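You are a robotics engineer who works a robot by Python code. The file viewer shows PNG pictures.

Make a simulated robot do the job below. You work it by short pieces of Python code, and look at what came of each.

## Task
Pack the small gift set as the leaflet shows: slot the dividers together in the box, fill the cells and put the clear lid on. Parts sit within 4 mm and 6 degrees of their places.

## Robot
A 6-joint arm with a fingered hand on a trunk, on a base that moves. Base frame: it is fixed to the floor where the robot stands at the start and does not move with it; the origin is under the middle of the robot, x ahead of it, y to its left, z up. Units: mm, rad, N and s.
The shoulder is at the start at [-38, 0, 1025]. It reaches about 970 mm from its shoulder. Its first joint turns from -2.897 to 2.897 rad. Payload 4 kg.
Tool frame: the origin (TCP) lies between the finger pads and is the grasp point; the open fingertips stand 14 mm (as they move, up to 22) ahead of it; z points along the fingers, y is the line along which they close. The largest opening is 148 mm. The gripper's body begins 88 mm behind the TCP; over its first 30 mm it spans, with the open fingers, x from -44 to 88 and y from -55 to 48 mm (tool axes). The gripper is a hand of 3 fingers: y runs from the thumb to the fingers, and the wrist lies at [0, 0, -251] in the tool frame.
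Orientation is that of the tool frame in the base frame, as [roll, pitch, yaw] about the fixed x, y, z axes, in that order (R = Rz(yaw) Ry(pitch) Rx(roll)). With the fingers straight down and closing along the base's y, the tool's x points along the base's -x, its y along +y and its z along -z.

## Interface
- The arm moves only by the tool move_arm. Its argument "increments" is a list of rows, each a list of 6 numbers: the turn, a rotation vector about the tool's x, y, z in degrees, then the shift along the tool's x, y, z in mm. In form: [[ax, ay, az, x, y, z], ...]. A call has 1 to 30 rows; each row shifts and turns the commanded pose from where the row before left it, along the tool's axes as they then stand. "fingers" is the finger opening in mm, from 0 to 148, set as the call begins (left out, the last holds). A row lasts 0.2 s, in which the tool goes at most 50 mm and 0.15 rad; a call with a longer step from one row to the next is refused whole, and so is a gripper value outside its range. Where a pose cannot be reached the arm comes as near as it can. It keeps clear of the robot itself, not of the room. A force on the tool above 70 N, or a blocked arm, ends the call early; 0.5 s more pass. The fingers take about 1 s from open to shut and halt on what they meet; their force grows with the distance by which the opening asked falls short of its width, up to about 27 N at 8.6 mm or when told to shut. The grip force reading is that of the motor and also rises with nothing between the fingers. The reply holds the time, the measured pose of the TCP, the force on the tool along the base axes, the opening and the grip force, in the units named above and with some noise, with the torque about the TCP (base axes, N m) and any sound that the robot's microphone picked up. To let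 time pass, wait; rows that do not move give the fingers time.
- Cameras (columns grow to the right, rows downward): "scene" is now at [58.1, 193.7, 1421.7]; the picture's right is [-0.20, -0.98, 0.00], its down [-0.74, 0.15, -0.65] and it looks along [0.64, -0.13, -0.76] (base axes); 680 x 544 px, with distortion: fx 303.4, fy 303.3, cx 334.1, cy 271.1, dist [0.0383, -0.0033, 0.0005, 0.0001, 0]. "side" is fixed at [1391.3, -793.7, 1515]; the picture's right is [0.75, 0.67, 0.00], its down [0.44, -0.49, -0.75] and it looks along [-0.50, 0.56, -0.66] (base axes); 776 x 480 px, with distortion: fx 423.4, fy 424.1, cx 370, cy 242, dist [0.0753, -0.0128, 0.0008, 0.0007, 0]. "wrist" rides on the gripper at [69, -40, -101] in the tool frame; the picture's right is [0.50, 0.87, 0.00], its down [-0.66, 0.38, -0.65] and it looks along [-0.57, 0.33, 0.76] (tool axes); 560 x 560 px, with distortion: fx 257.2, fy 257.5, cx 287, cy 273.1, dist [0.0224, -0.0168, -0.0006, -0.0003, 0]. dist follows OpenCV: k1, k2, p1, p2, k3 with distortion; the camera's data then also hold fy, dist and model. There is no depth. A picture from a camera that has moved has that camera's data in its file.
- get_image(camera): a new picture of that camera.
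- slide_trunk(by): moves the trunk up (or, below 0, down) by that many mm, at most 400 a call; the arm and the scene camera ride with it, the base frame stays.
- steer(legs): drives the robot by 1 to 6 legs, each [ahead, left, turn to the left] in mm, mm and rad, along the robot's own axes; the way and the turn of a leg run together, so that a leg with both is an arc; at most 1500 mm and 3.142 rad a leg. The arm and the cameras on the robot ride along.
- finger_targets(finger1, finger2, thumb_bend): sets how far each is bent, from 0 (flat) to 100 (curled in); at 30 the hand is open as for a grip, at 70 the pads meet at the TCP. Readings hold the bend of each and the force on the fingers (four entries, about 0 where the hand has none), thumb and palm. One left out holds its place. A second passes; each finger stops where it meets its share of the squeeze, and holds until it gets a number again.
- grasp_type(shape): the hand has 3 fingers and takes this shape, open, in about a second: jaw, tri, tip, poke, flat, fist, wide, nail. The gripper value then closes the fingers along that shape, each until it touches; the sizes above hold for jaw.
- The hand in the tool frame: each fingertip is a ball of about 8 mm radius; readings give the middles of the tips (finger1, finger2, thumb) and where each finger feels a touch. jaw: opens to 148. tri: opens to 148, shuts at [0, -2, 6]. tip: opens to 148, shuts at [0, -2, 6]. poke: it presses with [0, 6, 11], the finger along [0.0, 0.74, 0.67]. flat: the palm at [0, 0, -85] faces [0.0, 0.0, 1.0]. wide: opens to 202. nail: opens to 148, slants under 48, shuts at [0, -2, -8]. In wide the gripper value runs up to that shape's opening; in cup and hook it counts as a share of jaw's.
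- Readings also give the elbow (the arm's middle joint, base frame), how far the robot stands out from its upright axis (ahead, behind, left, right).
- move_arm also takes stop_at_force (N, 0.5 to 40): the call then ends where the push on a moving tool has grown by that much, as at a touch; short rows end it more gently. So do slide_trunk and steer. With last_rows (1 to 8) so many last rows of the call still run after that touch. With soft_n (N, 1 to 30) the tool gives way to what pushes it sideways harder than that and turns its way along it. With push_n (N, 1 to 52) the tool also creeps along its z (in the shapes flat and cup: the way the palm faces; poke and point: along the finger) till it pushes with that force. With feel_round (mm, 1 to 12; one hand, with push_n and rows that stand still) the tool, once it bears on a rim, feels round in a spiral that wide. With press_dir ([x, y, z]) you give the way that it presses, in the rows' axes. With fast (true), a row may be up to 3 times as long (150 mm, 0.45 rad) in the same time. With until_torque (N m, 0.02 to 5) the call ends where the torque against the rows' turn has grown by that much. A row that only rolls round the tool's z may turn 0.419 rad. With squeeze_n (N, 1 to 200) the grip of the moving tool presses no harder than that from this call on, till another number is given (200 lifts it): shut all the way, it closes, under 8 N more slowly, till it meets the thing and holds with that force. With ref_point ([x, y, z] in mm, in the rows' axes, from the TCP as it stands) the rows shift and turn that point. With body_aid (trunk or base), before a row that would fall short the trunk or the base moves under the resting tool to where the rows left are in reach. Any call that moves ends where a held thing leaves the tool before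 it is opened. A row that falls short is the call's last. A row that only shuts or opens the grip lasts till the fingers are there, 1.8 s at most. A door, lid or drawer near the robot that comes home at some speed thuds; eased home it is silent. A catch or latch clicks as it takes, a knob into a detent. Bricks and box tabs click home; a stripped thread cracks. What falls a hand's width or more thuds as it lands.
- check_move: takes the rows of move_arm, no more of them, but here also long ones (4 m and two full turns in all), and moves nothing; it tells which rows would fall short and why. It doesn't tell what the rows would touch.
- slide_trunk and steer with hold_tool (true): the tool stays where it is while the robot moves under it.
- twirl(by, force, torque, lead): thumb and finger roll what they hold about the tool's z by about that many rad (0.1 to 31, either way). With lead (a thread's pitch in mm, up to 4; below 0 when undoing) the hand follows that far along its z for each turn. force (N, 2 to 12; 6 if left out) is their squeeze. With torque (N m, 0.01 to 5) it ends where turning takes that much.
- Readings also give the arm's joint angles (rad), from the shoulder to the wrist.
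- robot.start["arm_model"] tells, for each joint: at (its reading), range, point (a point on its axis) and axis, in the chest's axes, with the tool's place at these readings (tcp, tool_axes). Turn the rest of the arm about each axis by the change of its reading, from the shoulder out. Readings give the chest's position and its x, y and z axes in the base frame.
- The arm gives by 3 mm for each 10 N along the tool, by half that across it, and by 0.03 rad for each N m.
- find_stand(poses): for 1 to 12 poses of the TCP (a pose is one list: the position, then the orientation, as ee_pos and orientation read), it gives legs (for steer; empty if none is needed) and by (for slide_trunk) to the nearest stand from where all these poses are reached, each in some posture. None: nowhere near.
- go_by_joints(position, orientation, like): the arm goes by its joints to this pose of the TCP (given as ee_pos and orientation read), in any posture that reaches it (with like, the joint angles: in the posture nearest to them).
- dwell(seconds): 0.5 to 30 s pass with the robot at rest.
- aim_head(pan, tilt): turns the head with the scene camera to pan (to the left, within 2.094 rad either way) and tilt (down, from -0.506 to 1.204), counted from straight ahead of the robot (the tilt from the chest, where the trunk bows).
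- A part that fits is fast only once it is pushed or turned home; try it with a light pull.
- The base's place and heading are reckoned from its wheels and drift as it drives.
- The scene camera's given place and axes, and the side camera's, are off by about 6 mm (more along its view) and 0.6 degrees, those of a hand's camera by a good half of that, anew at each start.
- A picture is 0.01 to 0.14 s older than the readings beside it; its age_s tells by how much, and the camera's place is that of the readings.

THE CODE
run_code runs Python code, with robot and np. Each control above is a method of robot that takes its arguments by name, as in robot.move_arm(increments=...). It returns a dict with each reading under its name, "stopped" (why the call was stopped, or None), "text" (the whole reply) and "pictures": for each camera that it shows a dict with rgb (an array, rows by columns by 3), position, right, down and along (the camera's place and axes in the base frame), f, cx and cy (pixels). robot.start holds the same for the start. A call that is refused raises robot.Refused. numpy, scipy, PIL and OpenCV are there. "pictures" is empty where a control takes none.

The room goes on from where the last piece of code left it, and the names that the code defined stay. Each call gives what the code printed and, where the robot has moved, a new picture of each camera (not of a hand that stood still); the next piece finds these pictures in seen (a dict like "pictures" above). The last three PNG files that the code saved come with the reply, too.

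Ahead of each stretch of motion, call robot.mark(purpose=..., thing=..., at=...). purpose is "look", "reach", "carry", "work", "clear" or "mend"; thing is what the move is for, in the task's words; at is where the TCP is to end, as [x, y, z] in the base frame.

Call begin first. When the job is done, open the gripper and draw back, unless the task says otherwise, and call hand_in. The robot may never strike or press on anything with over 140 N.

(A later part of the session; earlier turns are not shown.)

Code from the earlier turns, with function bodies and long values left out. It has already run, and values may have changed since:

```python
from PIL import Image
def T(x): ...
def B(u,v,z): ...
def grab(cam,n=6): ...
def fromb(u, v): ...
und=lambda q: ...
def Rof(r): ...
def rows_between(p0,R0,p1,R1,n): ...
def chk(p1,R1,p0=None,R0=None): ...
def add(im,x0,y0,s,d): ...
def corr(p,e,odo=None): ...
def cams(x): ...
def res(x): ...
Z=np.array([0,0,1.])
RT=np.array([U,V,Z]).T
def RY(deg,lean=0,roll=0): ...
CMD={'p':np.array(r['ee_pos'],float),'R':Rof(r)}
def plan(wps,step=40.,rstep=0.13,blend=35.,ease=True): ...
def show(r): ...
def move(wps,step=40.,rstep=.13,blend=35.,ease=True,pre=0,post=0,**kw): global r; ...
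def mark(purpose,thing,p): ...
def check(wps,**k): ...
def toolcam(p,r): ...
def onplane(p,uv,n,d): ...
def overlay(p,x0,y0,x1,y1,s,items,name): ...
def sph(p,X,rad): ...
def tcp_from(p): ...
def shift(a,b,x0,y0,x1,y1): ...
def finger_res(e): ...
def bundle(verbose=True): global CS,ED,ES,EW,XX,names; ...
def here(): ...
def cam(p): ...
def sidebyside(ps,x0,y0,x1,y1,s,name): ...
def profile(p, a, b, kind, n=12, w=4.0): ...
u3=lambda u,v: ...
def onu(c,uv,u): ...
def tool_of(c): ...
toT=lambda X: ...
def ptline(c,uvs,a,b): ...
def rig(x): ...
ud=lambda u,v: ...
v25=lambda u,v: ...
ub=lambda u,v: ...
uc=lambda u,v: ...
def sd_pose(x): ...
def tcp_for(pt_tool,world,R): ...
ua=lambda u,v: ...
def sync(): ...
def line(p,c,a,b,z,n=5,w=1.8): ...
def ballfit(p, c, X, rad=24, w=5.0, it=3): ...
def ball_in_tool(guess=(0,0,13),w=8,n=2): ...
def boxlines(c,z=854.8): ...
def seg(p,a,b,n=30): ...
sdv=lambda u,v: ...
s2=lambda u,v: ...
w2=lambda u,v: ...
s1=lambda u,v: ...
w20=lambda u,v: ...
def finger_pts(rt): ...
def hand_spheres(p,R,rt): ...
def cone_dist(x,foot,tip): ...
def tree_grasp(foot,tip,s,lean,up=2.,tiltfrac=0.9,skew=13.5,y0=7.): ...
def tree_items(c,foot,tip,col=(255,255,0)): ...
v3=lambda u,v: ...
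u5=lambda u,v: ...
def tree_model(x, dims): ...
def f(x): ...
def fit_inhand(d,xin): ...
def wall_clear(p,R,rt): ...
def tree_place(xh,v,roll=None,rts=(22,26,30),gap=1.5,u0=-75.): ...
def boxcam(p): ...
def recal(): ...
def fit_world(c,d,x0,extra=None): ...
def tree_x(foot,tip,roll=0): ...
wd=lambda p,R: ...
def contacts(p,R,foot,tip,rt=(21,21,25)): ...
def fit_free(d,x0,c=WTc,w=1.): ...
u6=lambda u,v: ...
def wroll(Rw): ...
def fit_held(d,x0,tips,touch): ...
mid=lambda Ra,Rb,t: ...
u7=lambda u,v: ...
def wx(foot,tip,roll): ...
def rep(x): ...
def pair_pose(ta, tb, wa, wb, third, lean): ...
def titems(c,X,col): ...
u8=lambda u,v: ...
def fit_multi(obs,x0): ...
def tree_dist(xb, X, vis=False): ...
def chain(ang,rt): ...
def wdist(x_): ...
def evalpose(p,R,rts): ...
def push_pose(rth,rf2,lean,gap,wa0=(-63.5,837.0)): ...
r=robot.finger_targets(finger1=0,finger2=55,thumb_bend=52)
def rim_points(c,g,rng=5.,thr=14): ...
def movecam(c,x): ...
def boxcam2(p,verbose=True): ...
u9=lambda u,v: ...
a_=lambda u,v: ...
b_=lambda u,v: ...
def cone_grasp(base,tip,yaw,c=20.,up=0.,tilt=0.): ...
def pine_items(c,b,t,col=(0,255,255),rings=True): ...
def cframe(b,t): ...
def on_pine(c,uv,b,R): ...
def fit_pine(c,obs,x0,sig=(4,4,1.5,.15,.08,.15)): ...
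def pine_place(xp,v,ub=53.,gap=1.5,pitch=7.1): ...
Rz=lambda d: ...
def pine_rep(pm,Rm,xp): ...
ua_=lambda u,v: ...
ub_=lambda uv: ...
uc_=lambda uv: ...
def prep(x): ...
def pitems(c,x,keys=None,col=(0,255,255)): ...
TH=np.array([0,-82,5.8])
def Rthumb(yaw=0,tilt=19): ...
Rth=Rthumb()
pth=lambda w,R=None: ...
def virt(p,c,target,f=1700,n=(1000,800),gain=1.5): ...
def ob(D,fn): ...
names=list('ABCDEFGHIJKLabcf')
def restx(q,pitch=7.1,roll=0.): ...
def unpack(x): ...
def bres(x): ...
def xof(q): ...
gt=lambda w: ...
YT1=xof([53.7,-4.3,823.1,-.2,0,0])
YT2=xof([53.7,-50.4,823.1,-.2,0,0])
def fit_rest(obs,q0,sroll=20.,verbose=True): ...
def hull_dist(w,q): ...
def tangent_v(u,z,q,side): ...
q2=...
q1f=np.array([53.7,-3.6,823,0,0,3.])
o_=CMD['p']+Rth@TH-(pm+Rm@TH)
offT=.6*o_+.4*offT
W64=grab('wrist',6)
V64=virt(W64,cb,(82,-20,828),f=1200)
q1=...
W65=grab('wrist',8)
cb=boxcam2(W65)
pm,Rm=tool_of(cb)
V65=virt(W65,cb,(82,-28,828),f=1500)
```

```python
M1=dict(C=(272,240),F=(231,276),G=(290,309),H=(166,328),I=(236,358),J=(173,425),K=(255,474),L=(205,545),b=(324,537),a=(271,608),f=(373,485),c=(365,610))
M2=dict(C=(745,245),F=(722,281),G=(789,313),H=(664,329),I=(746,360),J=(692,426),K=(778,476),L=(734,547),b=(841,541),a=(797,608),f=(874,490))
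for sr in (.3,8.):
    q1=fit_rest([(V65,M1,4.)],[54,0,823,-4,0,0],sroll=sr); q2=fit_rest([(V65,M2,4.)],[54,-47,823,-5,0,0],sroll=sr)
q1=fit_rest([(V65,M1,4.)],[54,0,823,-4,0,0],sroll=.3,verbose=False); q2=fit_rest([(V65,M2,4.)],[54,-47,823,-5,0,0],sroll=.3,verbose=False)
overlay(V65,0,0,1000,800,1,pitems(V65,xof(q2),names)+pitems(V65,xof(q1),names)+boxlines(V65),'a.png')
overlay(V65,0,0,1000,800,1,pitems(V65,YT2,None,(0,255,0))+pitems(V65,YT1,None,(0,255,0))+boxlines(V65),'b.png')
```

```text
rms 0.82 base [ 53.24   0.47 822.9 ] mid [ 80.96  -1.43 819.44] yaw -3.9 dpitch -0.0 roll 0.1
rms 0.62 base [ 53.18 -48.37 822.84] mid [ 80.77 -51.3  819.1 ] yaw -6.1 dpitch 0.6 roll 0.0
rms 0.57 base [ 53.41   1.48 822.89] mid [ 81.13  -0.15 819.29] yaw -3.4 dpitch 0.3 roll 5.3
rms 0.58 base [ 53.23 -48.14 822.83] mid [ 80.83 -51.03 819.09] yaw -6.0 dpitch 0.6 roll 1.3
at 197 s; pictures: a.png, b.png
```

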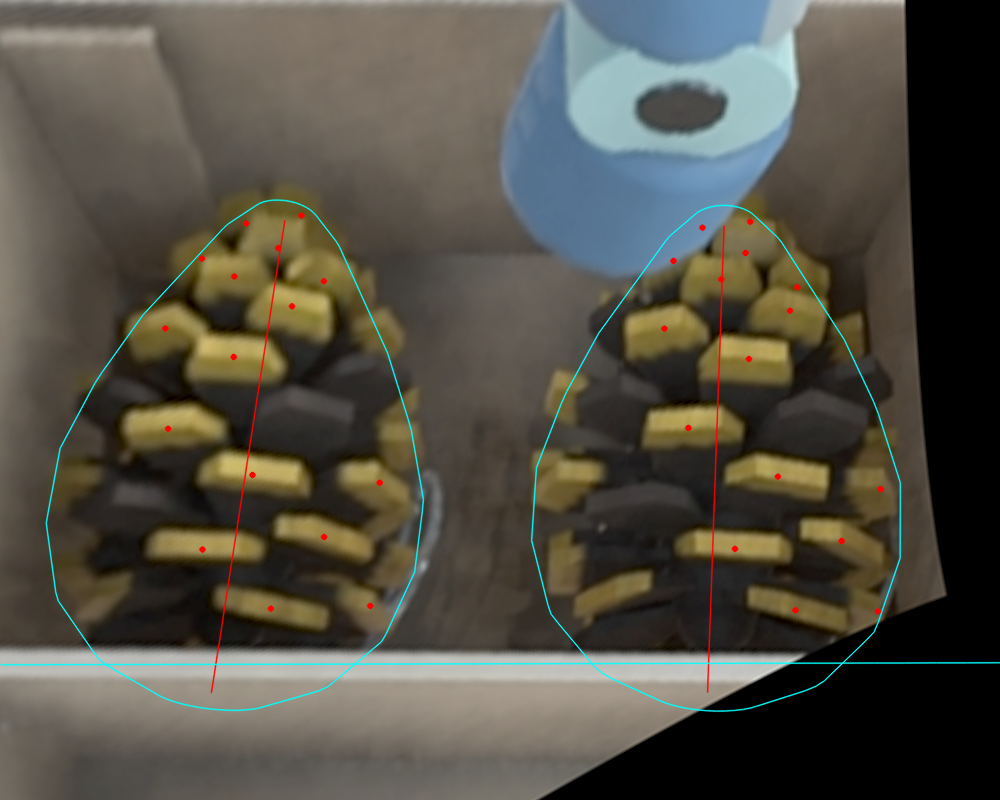

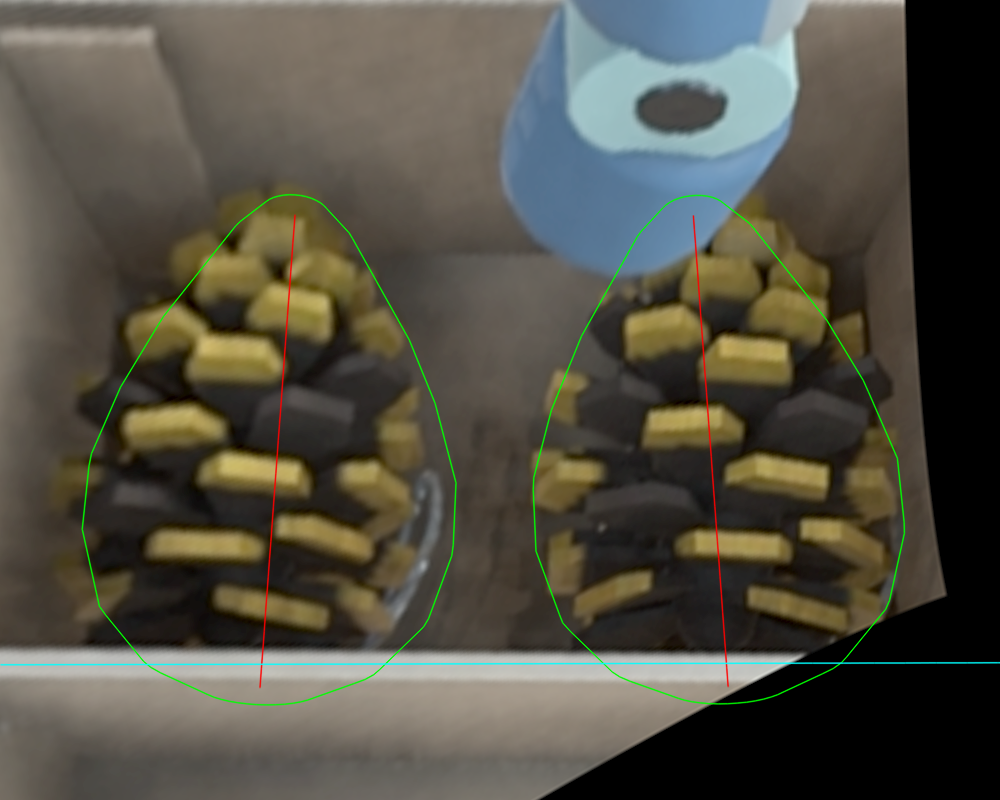

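```python
o_=CMD['p']+Rth@TH-(pm+Rm@TH); print(RT.T@o_); offT=.5*o_+.5*RT@np.array([1.,-.5,-.6])
v0=tangent_v(68,824,q2,1); print(v0,tangent_v(68,824,q1,-1))
cof=np.array([78,-51.,824]); w0=np.array([68,v0,824.]); w1=cof+Rz(7)@(w0-cof)+[0,-1.0,0]; print(w0,w1)
Rn=Rz(7)@Rth
move([(gt((70,-26,850)),Rth),(gt((68.3,v0+1.2,836)),Rth)],step=12,blend=8,post=1)
W66=grab('wrist',4); cb=boxcam2(W66); pm,Rm=tool_of(cb); w=T(pm+Rm@TH); print('thumb',w)
o_=CMD['p']+Rth@TH-(pm+Rm@TH); print(RT.T@o_); offT=.7*o_+.3*offT
move([(gt(w0+[.2,.9,0]),Rth),(B(*w1)-Rn@TH+offT,Rn)],step=3,rstep=.03,blend=1,ease=False,post=1,stop_at_force=3)
W67=grab('wrist',4); cb=boxcam2(W67); pm,Rm=tool_of(cb); w=T(pm+Rm@TH); print('thumb',w)
V67=virt(W67,cb,(82,-28,828),f=1200)
overlay(V67,0,0,1000,800,1,pitems(V67,xof(q2),names)+pitems(V67,xof(q1),names)+boxlines(V67),'a.png')
```

```text
[ 1.07  0.46 -0.38]
-25.47310197708841 -25.52790671787595
[ 68.   -25.47 824.  ] [ 64.96 -27.88 824.  ]
t 198.5 tcp [ 69.7   52.46 869.8 ] err [0.37 1.11 2.11] rot err [0.74, -0.0, -0.24] F [ 1.08 -0.28  0.4 ] M [-0.0, 0.02, -0.02] w 146.9 grip 0.1 [0.1, 0.0, 0.1, 0.1, 0.0, 0.0] tips [[71.0, 41.2, 5.8], [-71.3, 41.1, 5.5], [-0.1, -81.6, 6.3]] j [-0.112, 0.278, 0.0, 1.979, 0.473, 0.764, -1.95] stopped None
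   > joints allow a turn about the tool's z of: [4.887, -1.047]
cam shift [ 1.58 -0.07  1.85] rot [-0.83  0.33  0.05] {1: (24, -0.02), 2: (20, 0.02), 4: (21, -0.01), 5: (33, -0.03)}
thumb [ 68.64 -24.21 837.57]
[ 0.69 -0.09 -2.06]
t 200.9 tcp [ 57.78  47.59 855.7 ] err [1.24 0.46 1.11] rot err [0.4, 0.05, -0.3] F [ 0.04  0.09 -0.3 ] M [0.0, 0.0, 0.0] w 146.9 grip 0.2 [0.1, 0.0, 0.0, 0.0, 0.0, 0.0] tips [[71.0, 41.2, 5.8], [-71.3, 41.1, 5.5], [-0.1, -81.6, 6.3]] j [-0.103, 0.295, 0.0, 2.0, 0.464, 0.768, -2.075] stopped None
   > joints allow a turn about the tool's z of: [5.061, -0.873]
cam shift [ 0.12 -0.98  2.6 ] rot [-1.02  0.53 -0.06] {1: (8, 0.15), 2: (21, 0.08), 4: (25, -0.02), 5: (34, -0.02)}
thumb [ 63.31 -28.95 824.67]
at 201 s; pictures: scene, wrist, side, a.png
```

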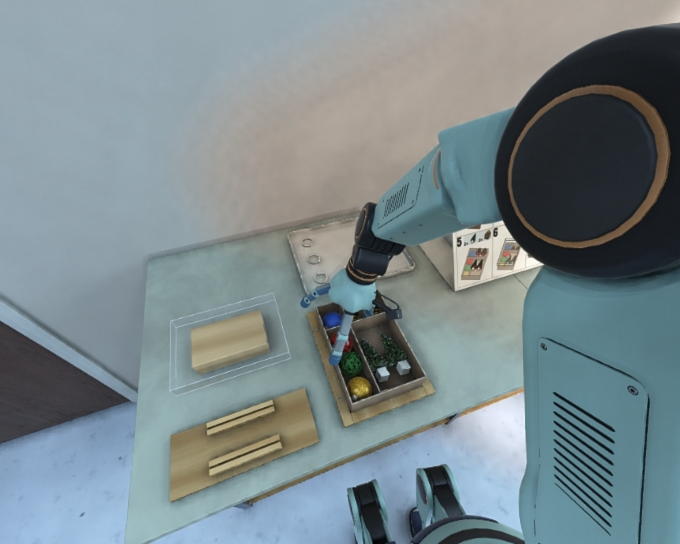

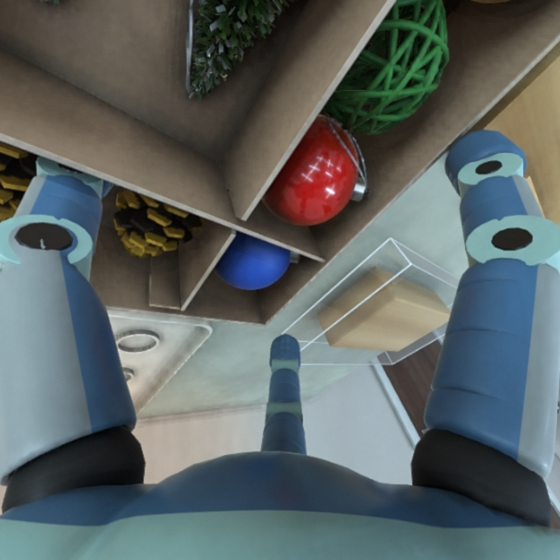

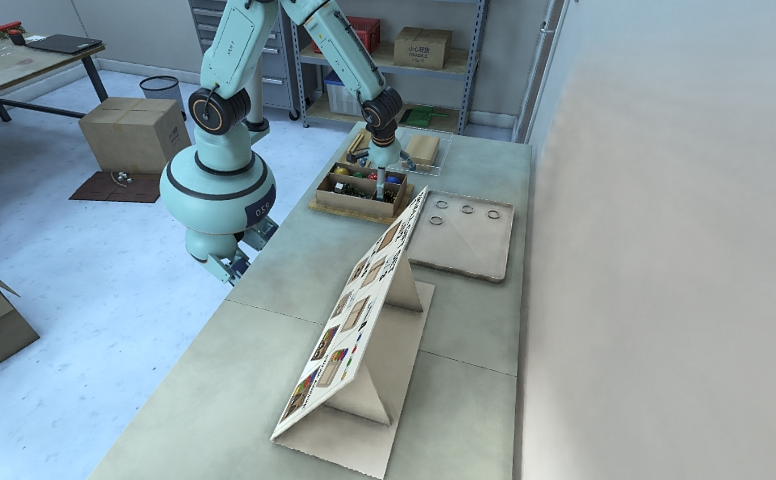

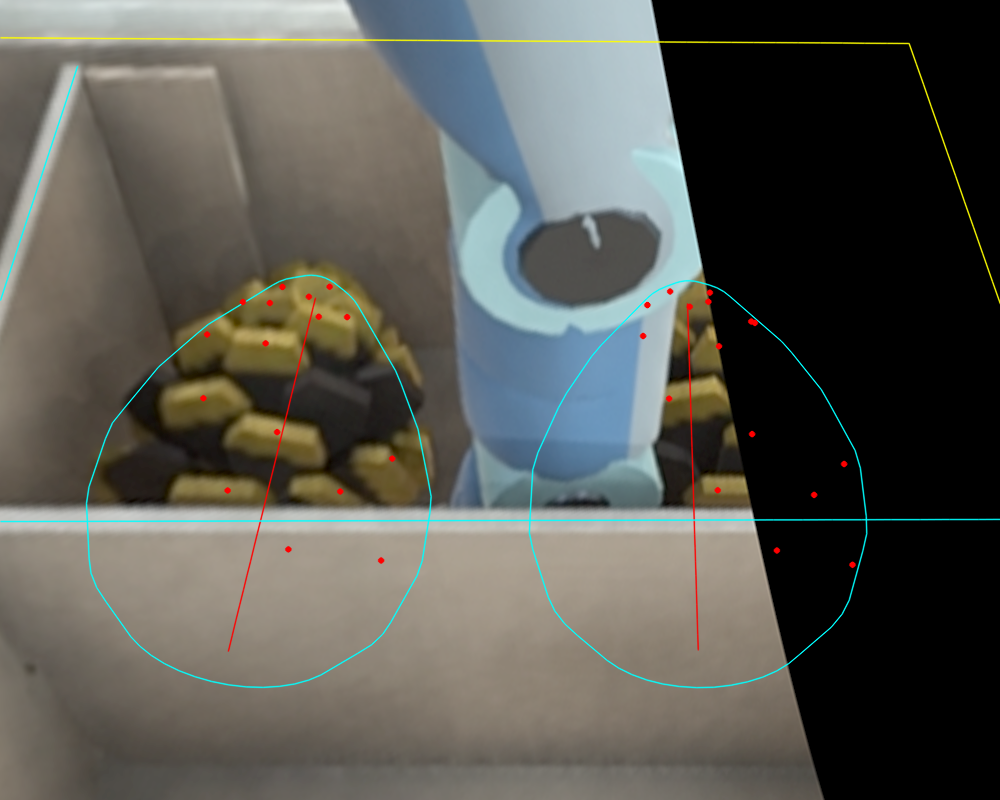

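```python
if r['stopped']: CMD['R']=Rn.copy(); recal()
mark('clear','second pine cone',gt((92,-34,872)))
move([(CMD['p']+RT@np.array([.8,1.5,8]),Rn),(CMD['p']+RT@np.array([4,2,26]),Rn),(B(94,-34,866)-Rn@TH+offT,Rn)],step=12,blend=6,post=1)
W68=grab('wrist',8); cb=boxcam2(W68); pm,Rm=tool_of(cb); print('thumb',T(pm+Rm@TH))
V68=virt(W68,cb,(82,-28,828),f=1600)
overlay(V68,0,0,1000,800,1,pitems(V68,xof(q2),names)+pitems(V68,xof(q1),names)+boxlines(V68),'a.png')
```

```text
t 202.8 tcp [ 85.25  41.03 899.  ] err [-0.33  0.01  2.41] rot err [0.4, 0.05, -0.3] F [-0.99  0.24  0.  ] M [0.0, -0.02, 0.01] w 146.9 grip 0.0 [0.0, 0.0, 0.0, 0.1, 0.0, 0.1] tips [[71.0, 41.2, 5.8], [-71.3, 41.1, 5.5], [-0.1, -81.6, 6.3]] j [-0.094, 0.278, 0.0, 1.868, 0.407, 0.906, -1.998] stopped None
   > joints allow a turn about the tool's z of: [4.887, -0.873]
cam shift [ 0.2  -0.65  0.99] rot [-0.2   0.4   0.19] {1: (21, -0.02), 2: (26, 0.01), 4: (19, 0.15), 5: (33, -0.03)}
thumb [ 93.53 -34.02 865.26]
at 203 s; pictures: scene, wrist, side, a.png
```

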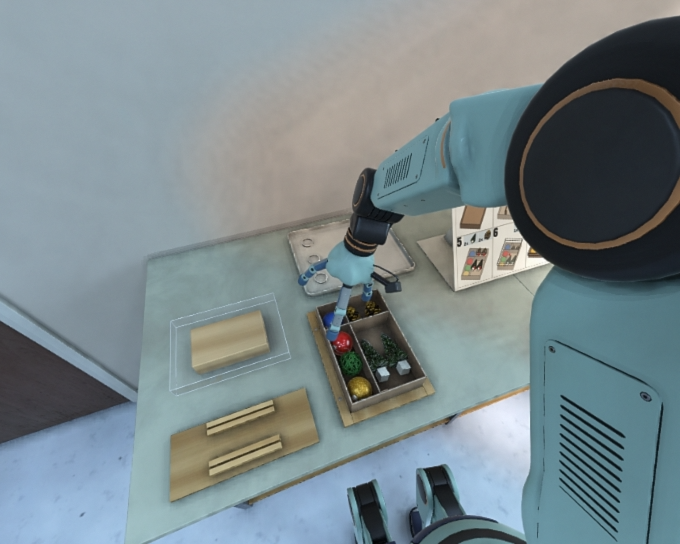

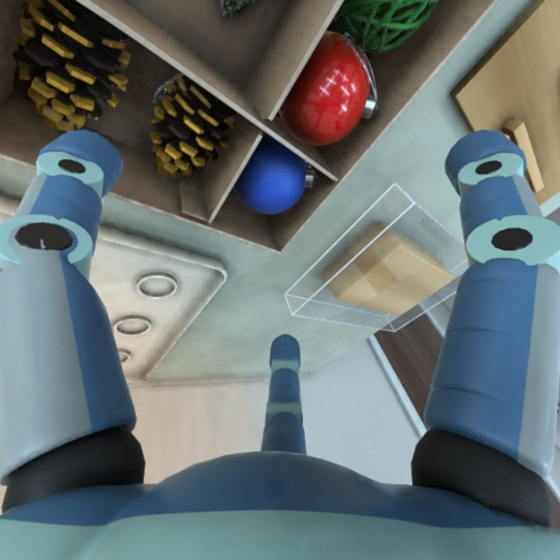

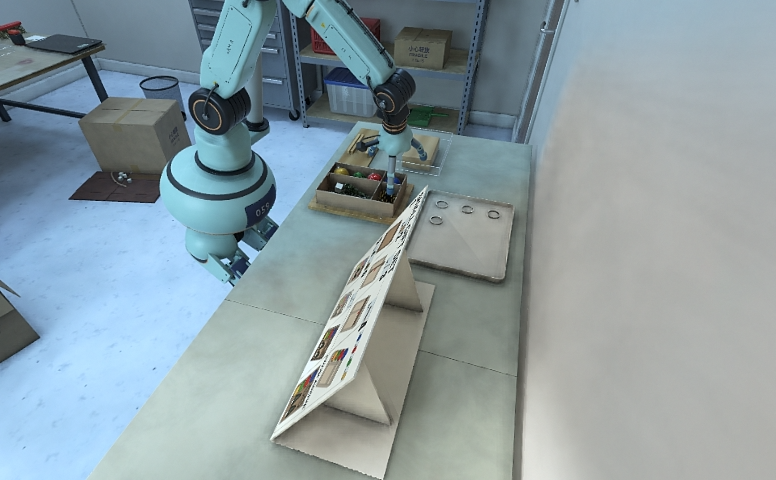

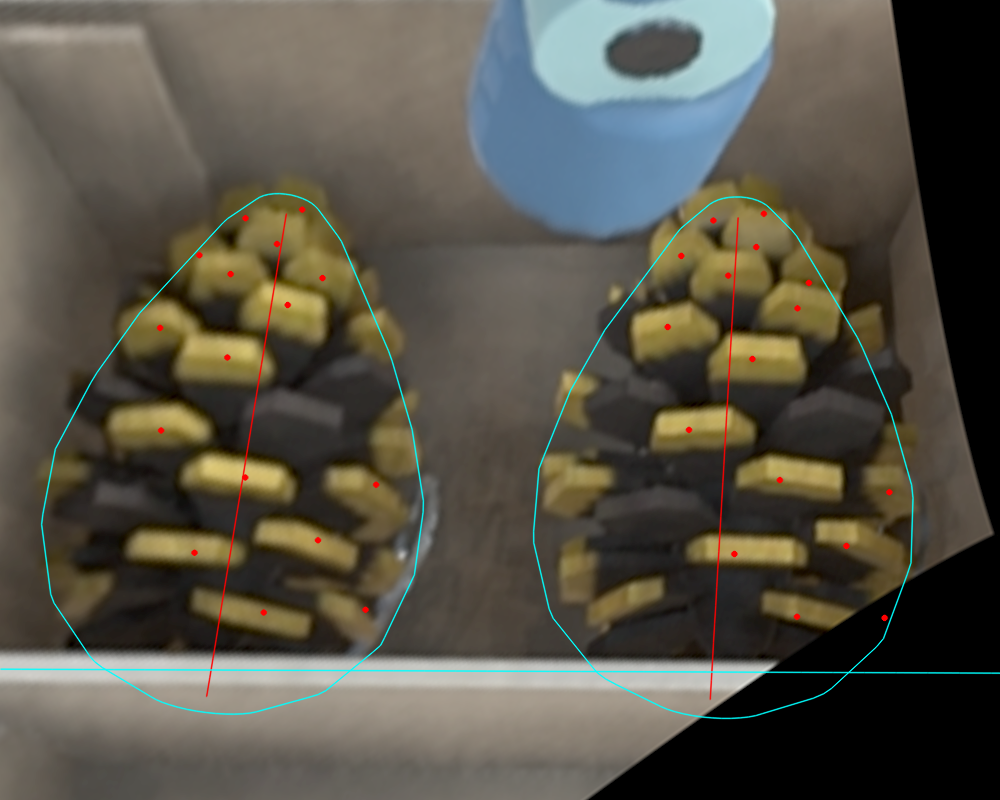

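```python
M1=dict(C=(273,233),F=(228,272),G=(286,307),H=(157,324),I=(224,357),J=(158,425),K=(239,477),L=(185,548),b=(306,543),a=(251,613),f=(363,492),c=(345,614))
M2=dict(C=(759,236),F=(731,272),G=(801,307),H=(673,326),I=(758,359),J=(702,427),K=(789,476),L=(747,551),b=(859,541),a=(812,611))
for sr in (.3,8.):
    q1n=fit_rest([(V68,M1,4.)],[54,0,823,-4,0,0],sroll=sr); q2n=fit_rest([(V68,M2,4.)],[54,-47,823,-5,0,0],sroll=sr)
q1n=fit_rest([(V68,M1,4.)],[54,0,823,-4,0,0],sroll=.3,verbose=False); q2n=fit_rest([(V68,M2,4.)],[54,-47,823,-5,0,0],sroll=.3,verbose=False)
overlay(V68,0,0,1000,800,1,pitems(V68,xof(q2n),names)+pitems(V68,xof(q1n),names)+boxlines(V68),'a.png')
Image.fromarray(V68['rgb']).save('b.png')
```

```text
rms 0.79 base [ 53.45   1.93 822.91] mid [ 81.1   -0.96 819.6 ] yaw -6.0 dpitch -0.3 roll 0.1
rms 0.5 base [ 53.37 -49.93 822.94] mid [ 81.07 -52.05 819.48] yaw -4.4 dpitch 0.0 roll -0.0
rms 0.58 base [ 53.66   2.96 822.87] mid [ 81.32   0.26 819.43] yaw -5.6 dpitch -0.1 roll 5.0
rms 0.5 base [ 53.37 -49.96 822.94] mid [ 81.07 -52.09 819.48] yaw -4.4 dpitch -0.0 roll -0.2
at 203 s; pictures: a.png, b.png
```

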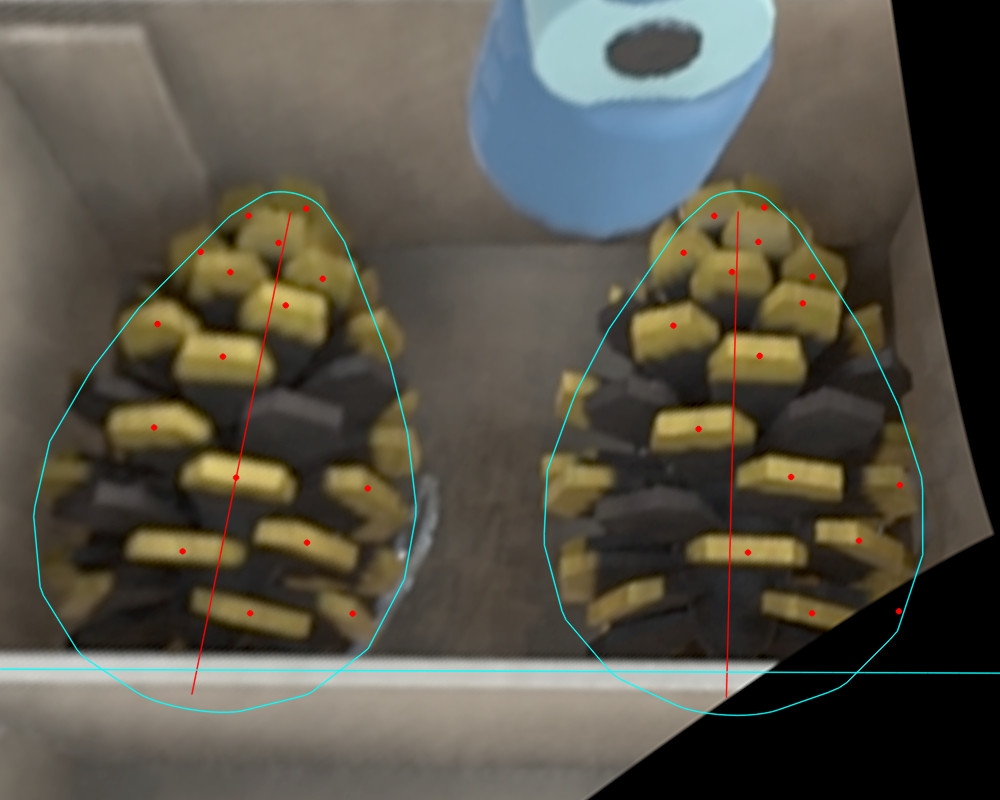

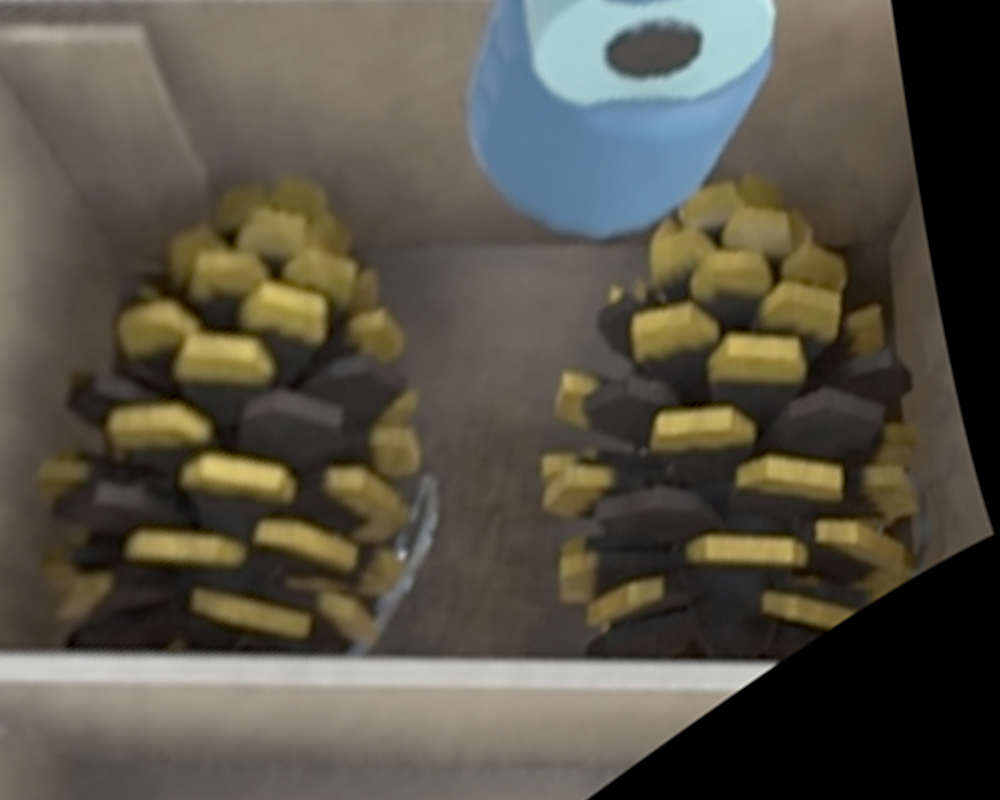

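```python
q1,q2=q1n,q2n
o_=CMD['p']+Rn@TH-(pm+Rm@TH); print(RT.T@o_); offT=.5*o_+.5*RT@np.array([.8,-.6,-1.])
mark('mend','first pine cone',gt((83,-20,844)))
move([(gt((86,-4,858)),Rth),(gt((83.5,2,851)),Rth)],step=14,blend=6)
move([(gt((83.5,2,841)),Rth)],step=1.5,ease=False,stop_at_force=1.5)
W69=grab('wrist',4); cb=boxcam2(W69); pm,Rm=tool_of(cb); print('thumb',T(pm+Rm@TH))
V69=virt(W69,cb,(82,-20,828),f=1300)
overlay(V69,0,0,1000,800,1,pitems(V69,xof(q2),names)+pitems(V69,xof(q1),names)+boxlines(V69),'a.png')
```

```text
[ 1.27 -0.05 -0.85]
t 204.0 tcp [ 83.22  78.05 882.9 ] err [-1.31  0.73  0.64] rot err [0.34, 0.06, -0.12] F [-0.71 -0.11  0.1 ] M [-0.03, 0.0, -0.04] w 146.9 grip 0.0 [0.0, 0.0, 0.0, 0.0, 0.0, 0.0] tips [[71.0, 41.2, 5.8], [-71.3, 41.1, 5.5], [-0.1, -81.6, 6.3]] j [-0.176, 0.281, 0.0, 1.918, 0.433, 0.794, -1.843] stopped None
   > joints allow a turn about the tool's z of: [4.712, -1.047]
t 205.9 tcp [ 83.76  78.03 876.3 ] err [-0.77  0.71  4.04] rot err [0.29, 0.06, -0.18] F [-0.22 -0.23  0.8 ] M [-0.01, 0.02, 0.01] w 146.7 grip 0.0 [0.0, 0.0, 0.0, 0.1, 0.3, 0.0] tips [[71.0, 41.2, 5.8], [-71.3, 41.1, 5.5], [-0.1, -81.6, 6.3]] j [-0.176, 0.295, 0.0, 1.923, 0.44, 0.778, -1.855] stopped stopped in row 7: the force on the tool changed by as much as was asked; the commanded pose now lies on the row's line, as far along as the tool got
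   > touch: [-, -, [5.4, -89.0, 12.1]]
   > joints allow a turn about the tool's z of: [4.887, -1.047]
   > stopped in row 7: the force on the tool changed by as much as was asked; the commanded pose now lies on the row's line, as far along as the tool got
cam shift [ 0.44 -0.54  1.8 ] rot [-0.36  0.2   0.08] {1: (20, -0.03), 2: (17, -0.08), 4: (15, 0.12), 5: (24, 0.01)}
thumb [ 83.05   2.13 844.04]
at 206 s; pictures: scene, wrist, side, a.png
```

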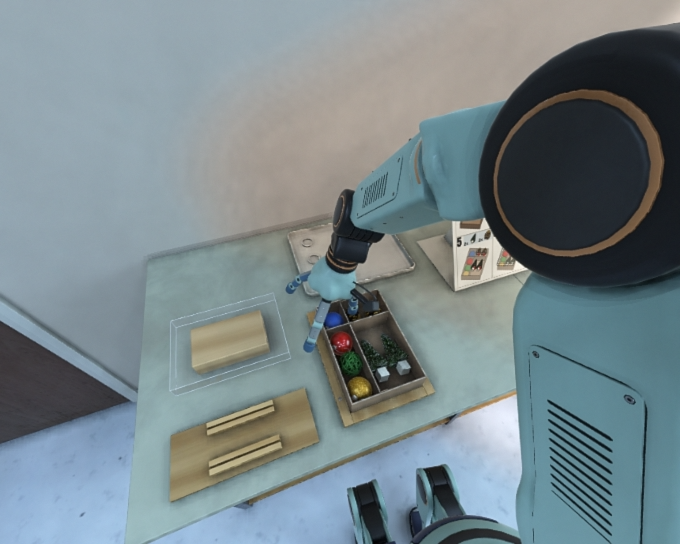

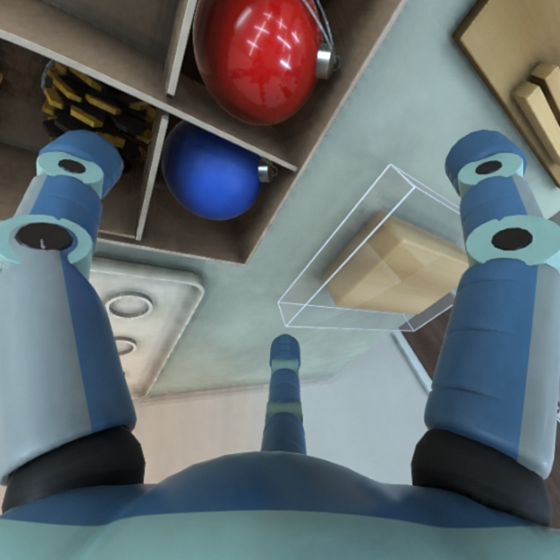

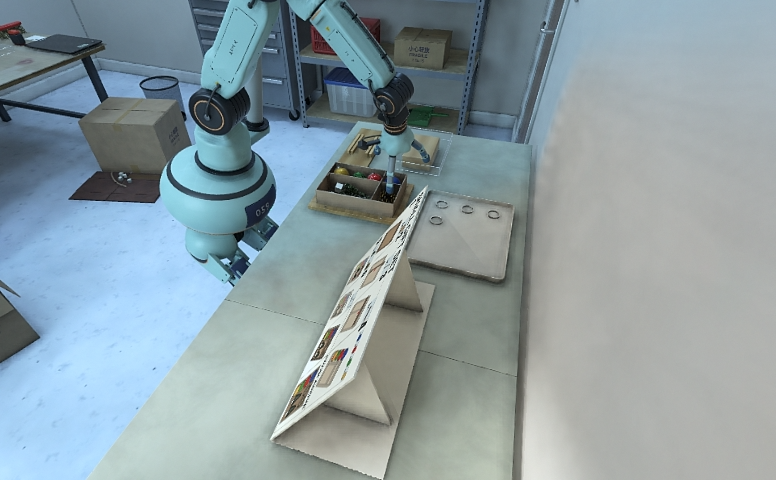

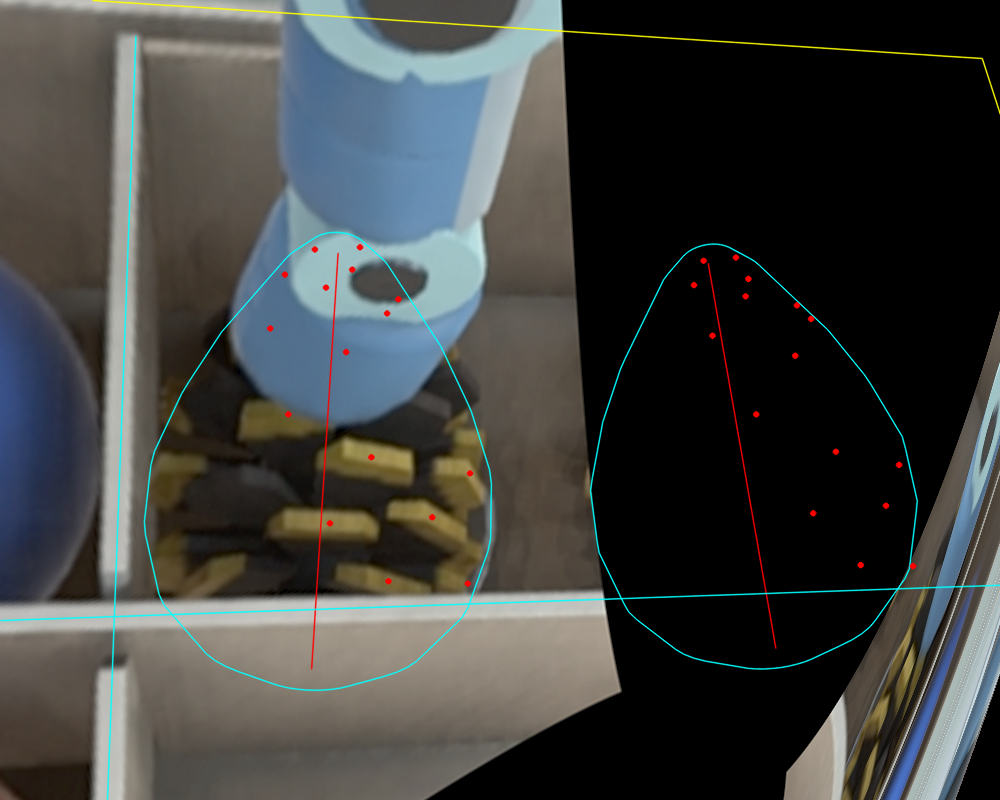

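```python
CMD['R']=Rth.copy(); recal()
g=CMD['p']+RT@np.array([-.5,-20,0])
move([(g,Rth)],step=2.2,ease=False,pre=1,push_n=1.5)
W70=grab('wrist',6); cb=boxcam2(W70); pm,Rm=tool_of(cb); print('thumb',T(pm+Rm@TH))
V70=virt(W70,cb,(82,-20,828),f=1300)
qg=np.array([53.3,-9,823,-3,0,33.])
overlay(V70,0,0,1000,800,1,pitems(V70,xof(q2),names)+pitems(V70,xof(qg),names)+boxlines(V70),'a.png')
```

```text
recal [ 0.72 -0.51 -0.5 ]
t 209.0 tcp [ 83.3   56.67 874.9 ] err [-0.68 -0.85 -0.9 ] rot err [0.17, 0.06, -0.18] F [-0.07 -0.63  1.2 ] M [-0.09, 0.03, 0.01] w 147.4 grip 0.1 [0.0, 0.1, 0.0, 0.0, 0.6, 0.0] tips [[71.0, 41.2, 5.8], [-71.3, 41.1, 5.5], [-0.1, -81.6, 6.3]] j [-0.133, 0.291, 0.0, 1.929, 0.443, 0.789, -1.899] stopped None
   > touch: [-, -, [1.0, -80.1, 13.0]]
   > joints allow a turn about the tool's z of: [4.887, -1.047]
cam shift [0.05 0.84 0.89] rot [-0.47  0.35  0.21] {1: (25, 0.02), 2: (11, -0.1), 4: (17, 0.1), 5: (30, -0.06)}
thumb [ 82.03 -17.92 842.85]
at 210 s; pictures: scene, wrist, side, a.png
```

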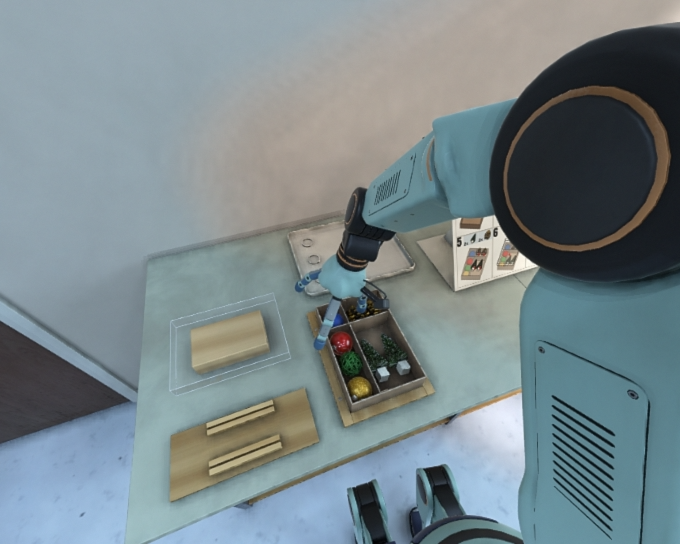

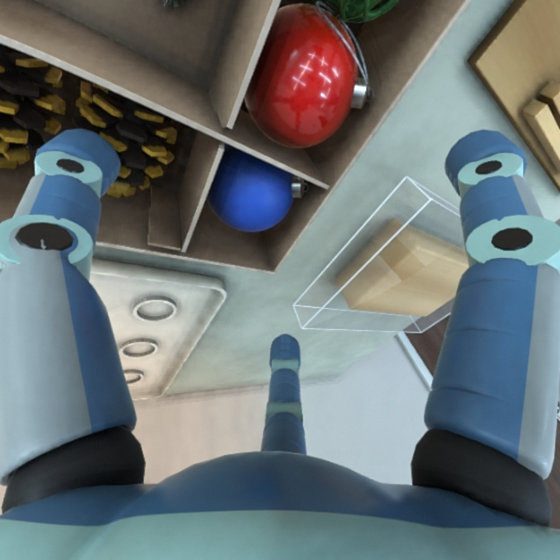

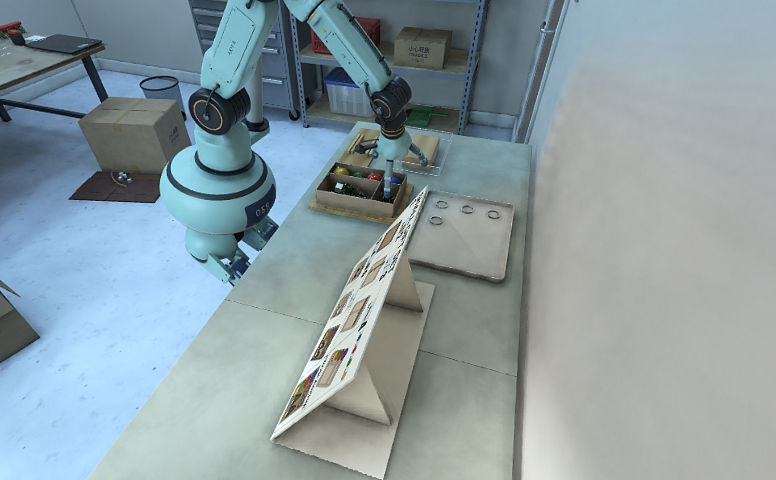

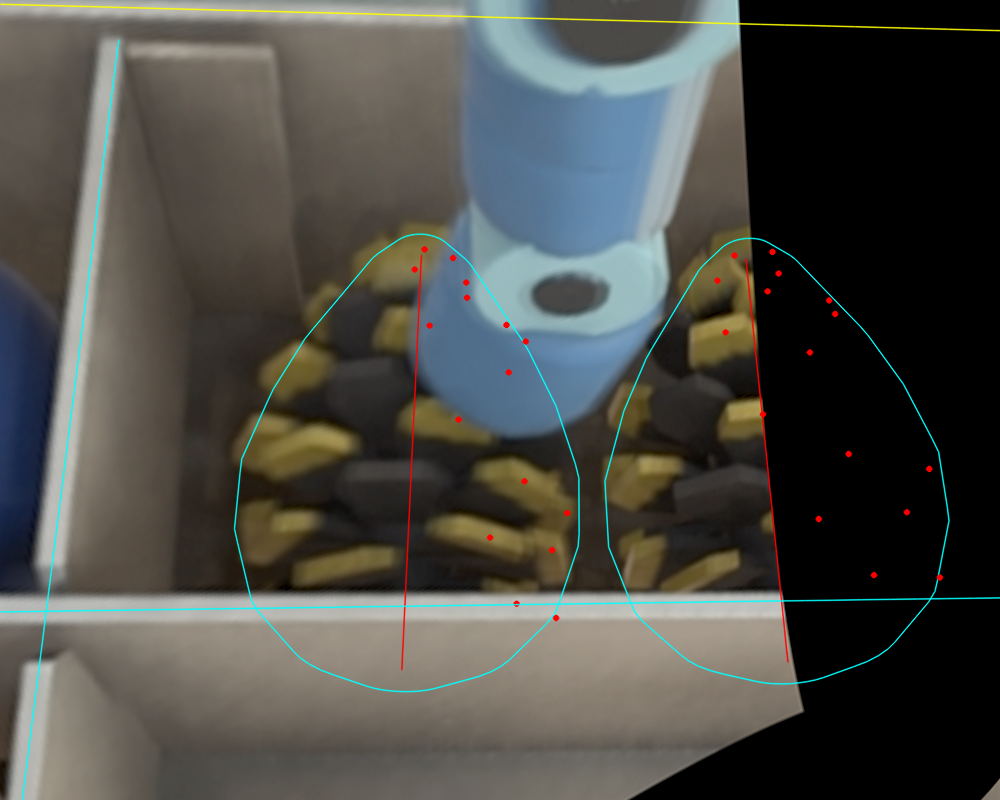

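```python
qg=fit_rest([(V70,dict(J=(450,421),K=(517,484),L=(478,536),b=(550,553),H=(415,330)),5.)],qg,sroll=10.)
CMD['R']=Rth.copy(); recal()
move([(CMD['p']+Z*4,Rth)],step=1.5,ease=False)
move([(CMD['p']+Z*6,Rth),(gt((93,-28,858)),Rth)],step=8,blend=5,post=1)
W71=grab('wrist',8); cb=boxcam2(W71); pm,Rm=tool_of(cb); print('thumb',T(pm+Rm@TH))
V71=virt(W71,cb,(82,-24,828),f=1500)
overlay(V71,0,0,1000,800,1,pitems(V71,xof(q2),names)+pitems(V71,xof(qg),names)+boxlines(V71),'a.png')
```

```text
rms 0.43 base [ 52.66  -8.8  823.12] mid [ 80.39 -10.19 819.47] yaw -2.9 dpitch 0.4 roll 29.7
recal [-0.27  1.71 -1.1 ]
t 214.2 tcp [ 83.29  58.32 878.6 ] err [ 0.27 -0.06  0.8 ] rot err [0.29, 0.11, -0.07] F [0.07 0.63 0.1 ] M [0.01, -0.02, 0.03] w 147.1 grip 0.1 [0.0, 0.0, 0.0, 0.1, 0.1, 0.0] tips [[71.0, 41.2, 5.8], [-71.3, 41.1, 5.5], [-0.1, -81.6, 6.3]] j [-0.131, 0.284, 0.0, 1.927, 0.445, 0.799, -1.899] stopped None
   > joints allow a turn about the tool's z of: [4.887, -1.047]
t 215.5 tcp [ 94.78  46.44 890.6 ] err [ 0.74 -0.88  1.34] rot err [0.4, 0.11, -0.07] F [-0.08  1.03  0.4 ] M [0.0, -0.01, 0.0] w 147.1 grip 0.0 [0.0, 0.0, 0.0, 0.0, 0.0, 0.0] tips [[71.0, 41.2, 5.8], [-71.3, 41.1, 5.5], [-0.1, -81.6, 6.3]] j [-0.108, 0.29, 0.0, 1.874, 0.428, 0.852, -1.894] stopped None
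   > joints allow a turn about the tool's z of: [4.887, -1.047]
cam shift [-0.3  -1.02  0.8 ] rot [-0.11  0.38  0.22] {1: (23, -0.03), 2: (20, -0.08), 4: (16, 0.04), 5: (30, 0.01)}
thumb [ 93.87 -28.4  858.09]
at 216 s; pictures: scene, wrist, side, a.png
```

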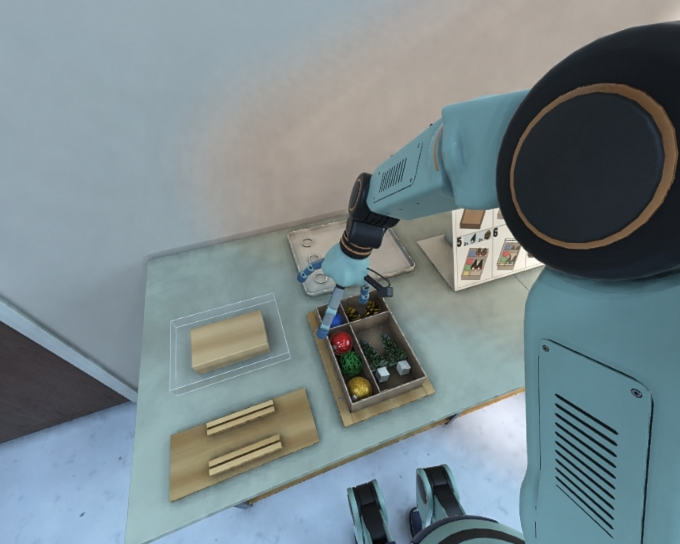

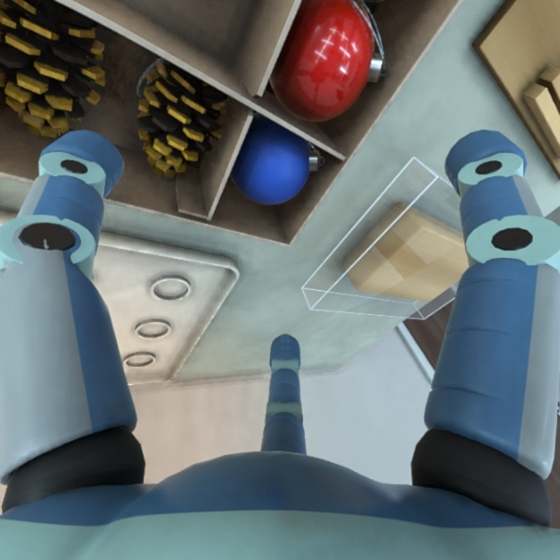

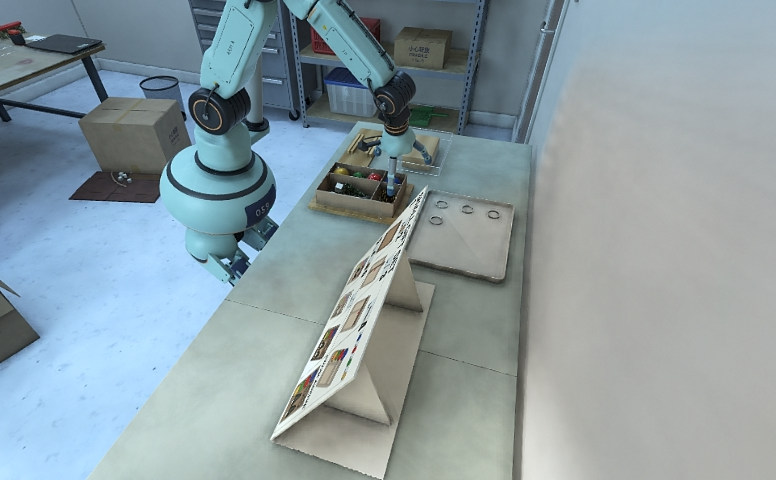

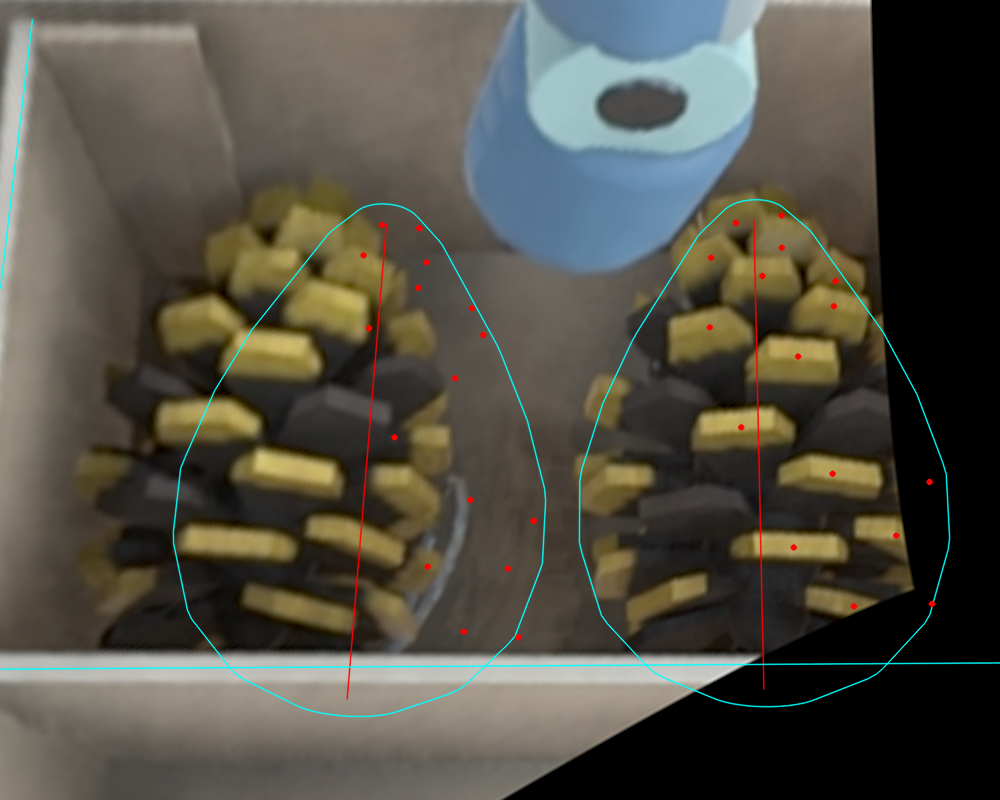

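```python
M1=dict(C=(307,229),F=(267,268),G=(328,307),H=(199,320),I=(272,353),J=(208,419),K=(288,472),L=(237,542),b=(355,540),a=(300,609),f=(407,490),c=(395,614))
M2=dict(C=(779,238),F=(762,276),G=(831,311),H=(709,331),I=(793,359),J=(743,427),K=(831,474),L=(790,547))
q1=fit_rest([(V71,M1,4.)],[54,0,823,-4,0,0],sroll=.3); q2b=fit_rest([(V71,M2,4.)],[54,-47,823,-5,0,0],sroll=.3)
fit_rest([(V71,M1,4.)],[54,0,823,-4,0,0],sroll=8)
overlay(V71,0,0,1000,800,1,pitems(V71,xof(q2b),names)+pitems(V71,xof(q1),names)+boxlines(V71),'a.png')
```

```text
rms 1.01 base [ 53.71   2.21 823.13] mid [ 81.37  -0.84 820.04] yaw -6.3 dpitch -0.8 roll 0.1
rms 0.74 base [ 53.25 -49.75 822.96] mid [ 80.96 -51.87 819.58] yaw -4.4 dpitch -0.2 roll 0.0
rms 0.76 base [ 53.86   3.2  823.21] mid [ 81.53   0.46 819.94] yaw -5.6 dpitch -0.4 roll 5.6
at 216 s; pictures: a.png
```

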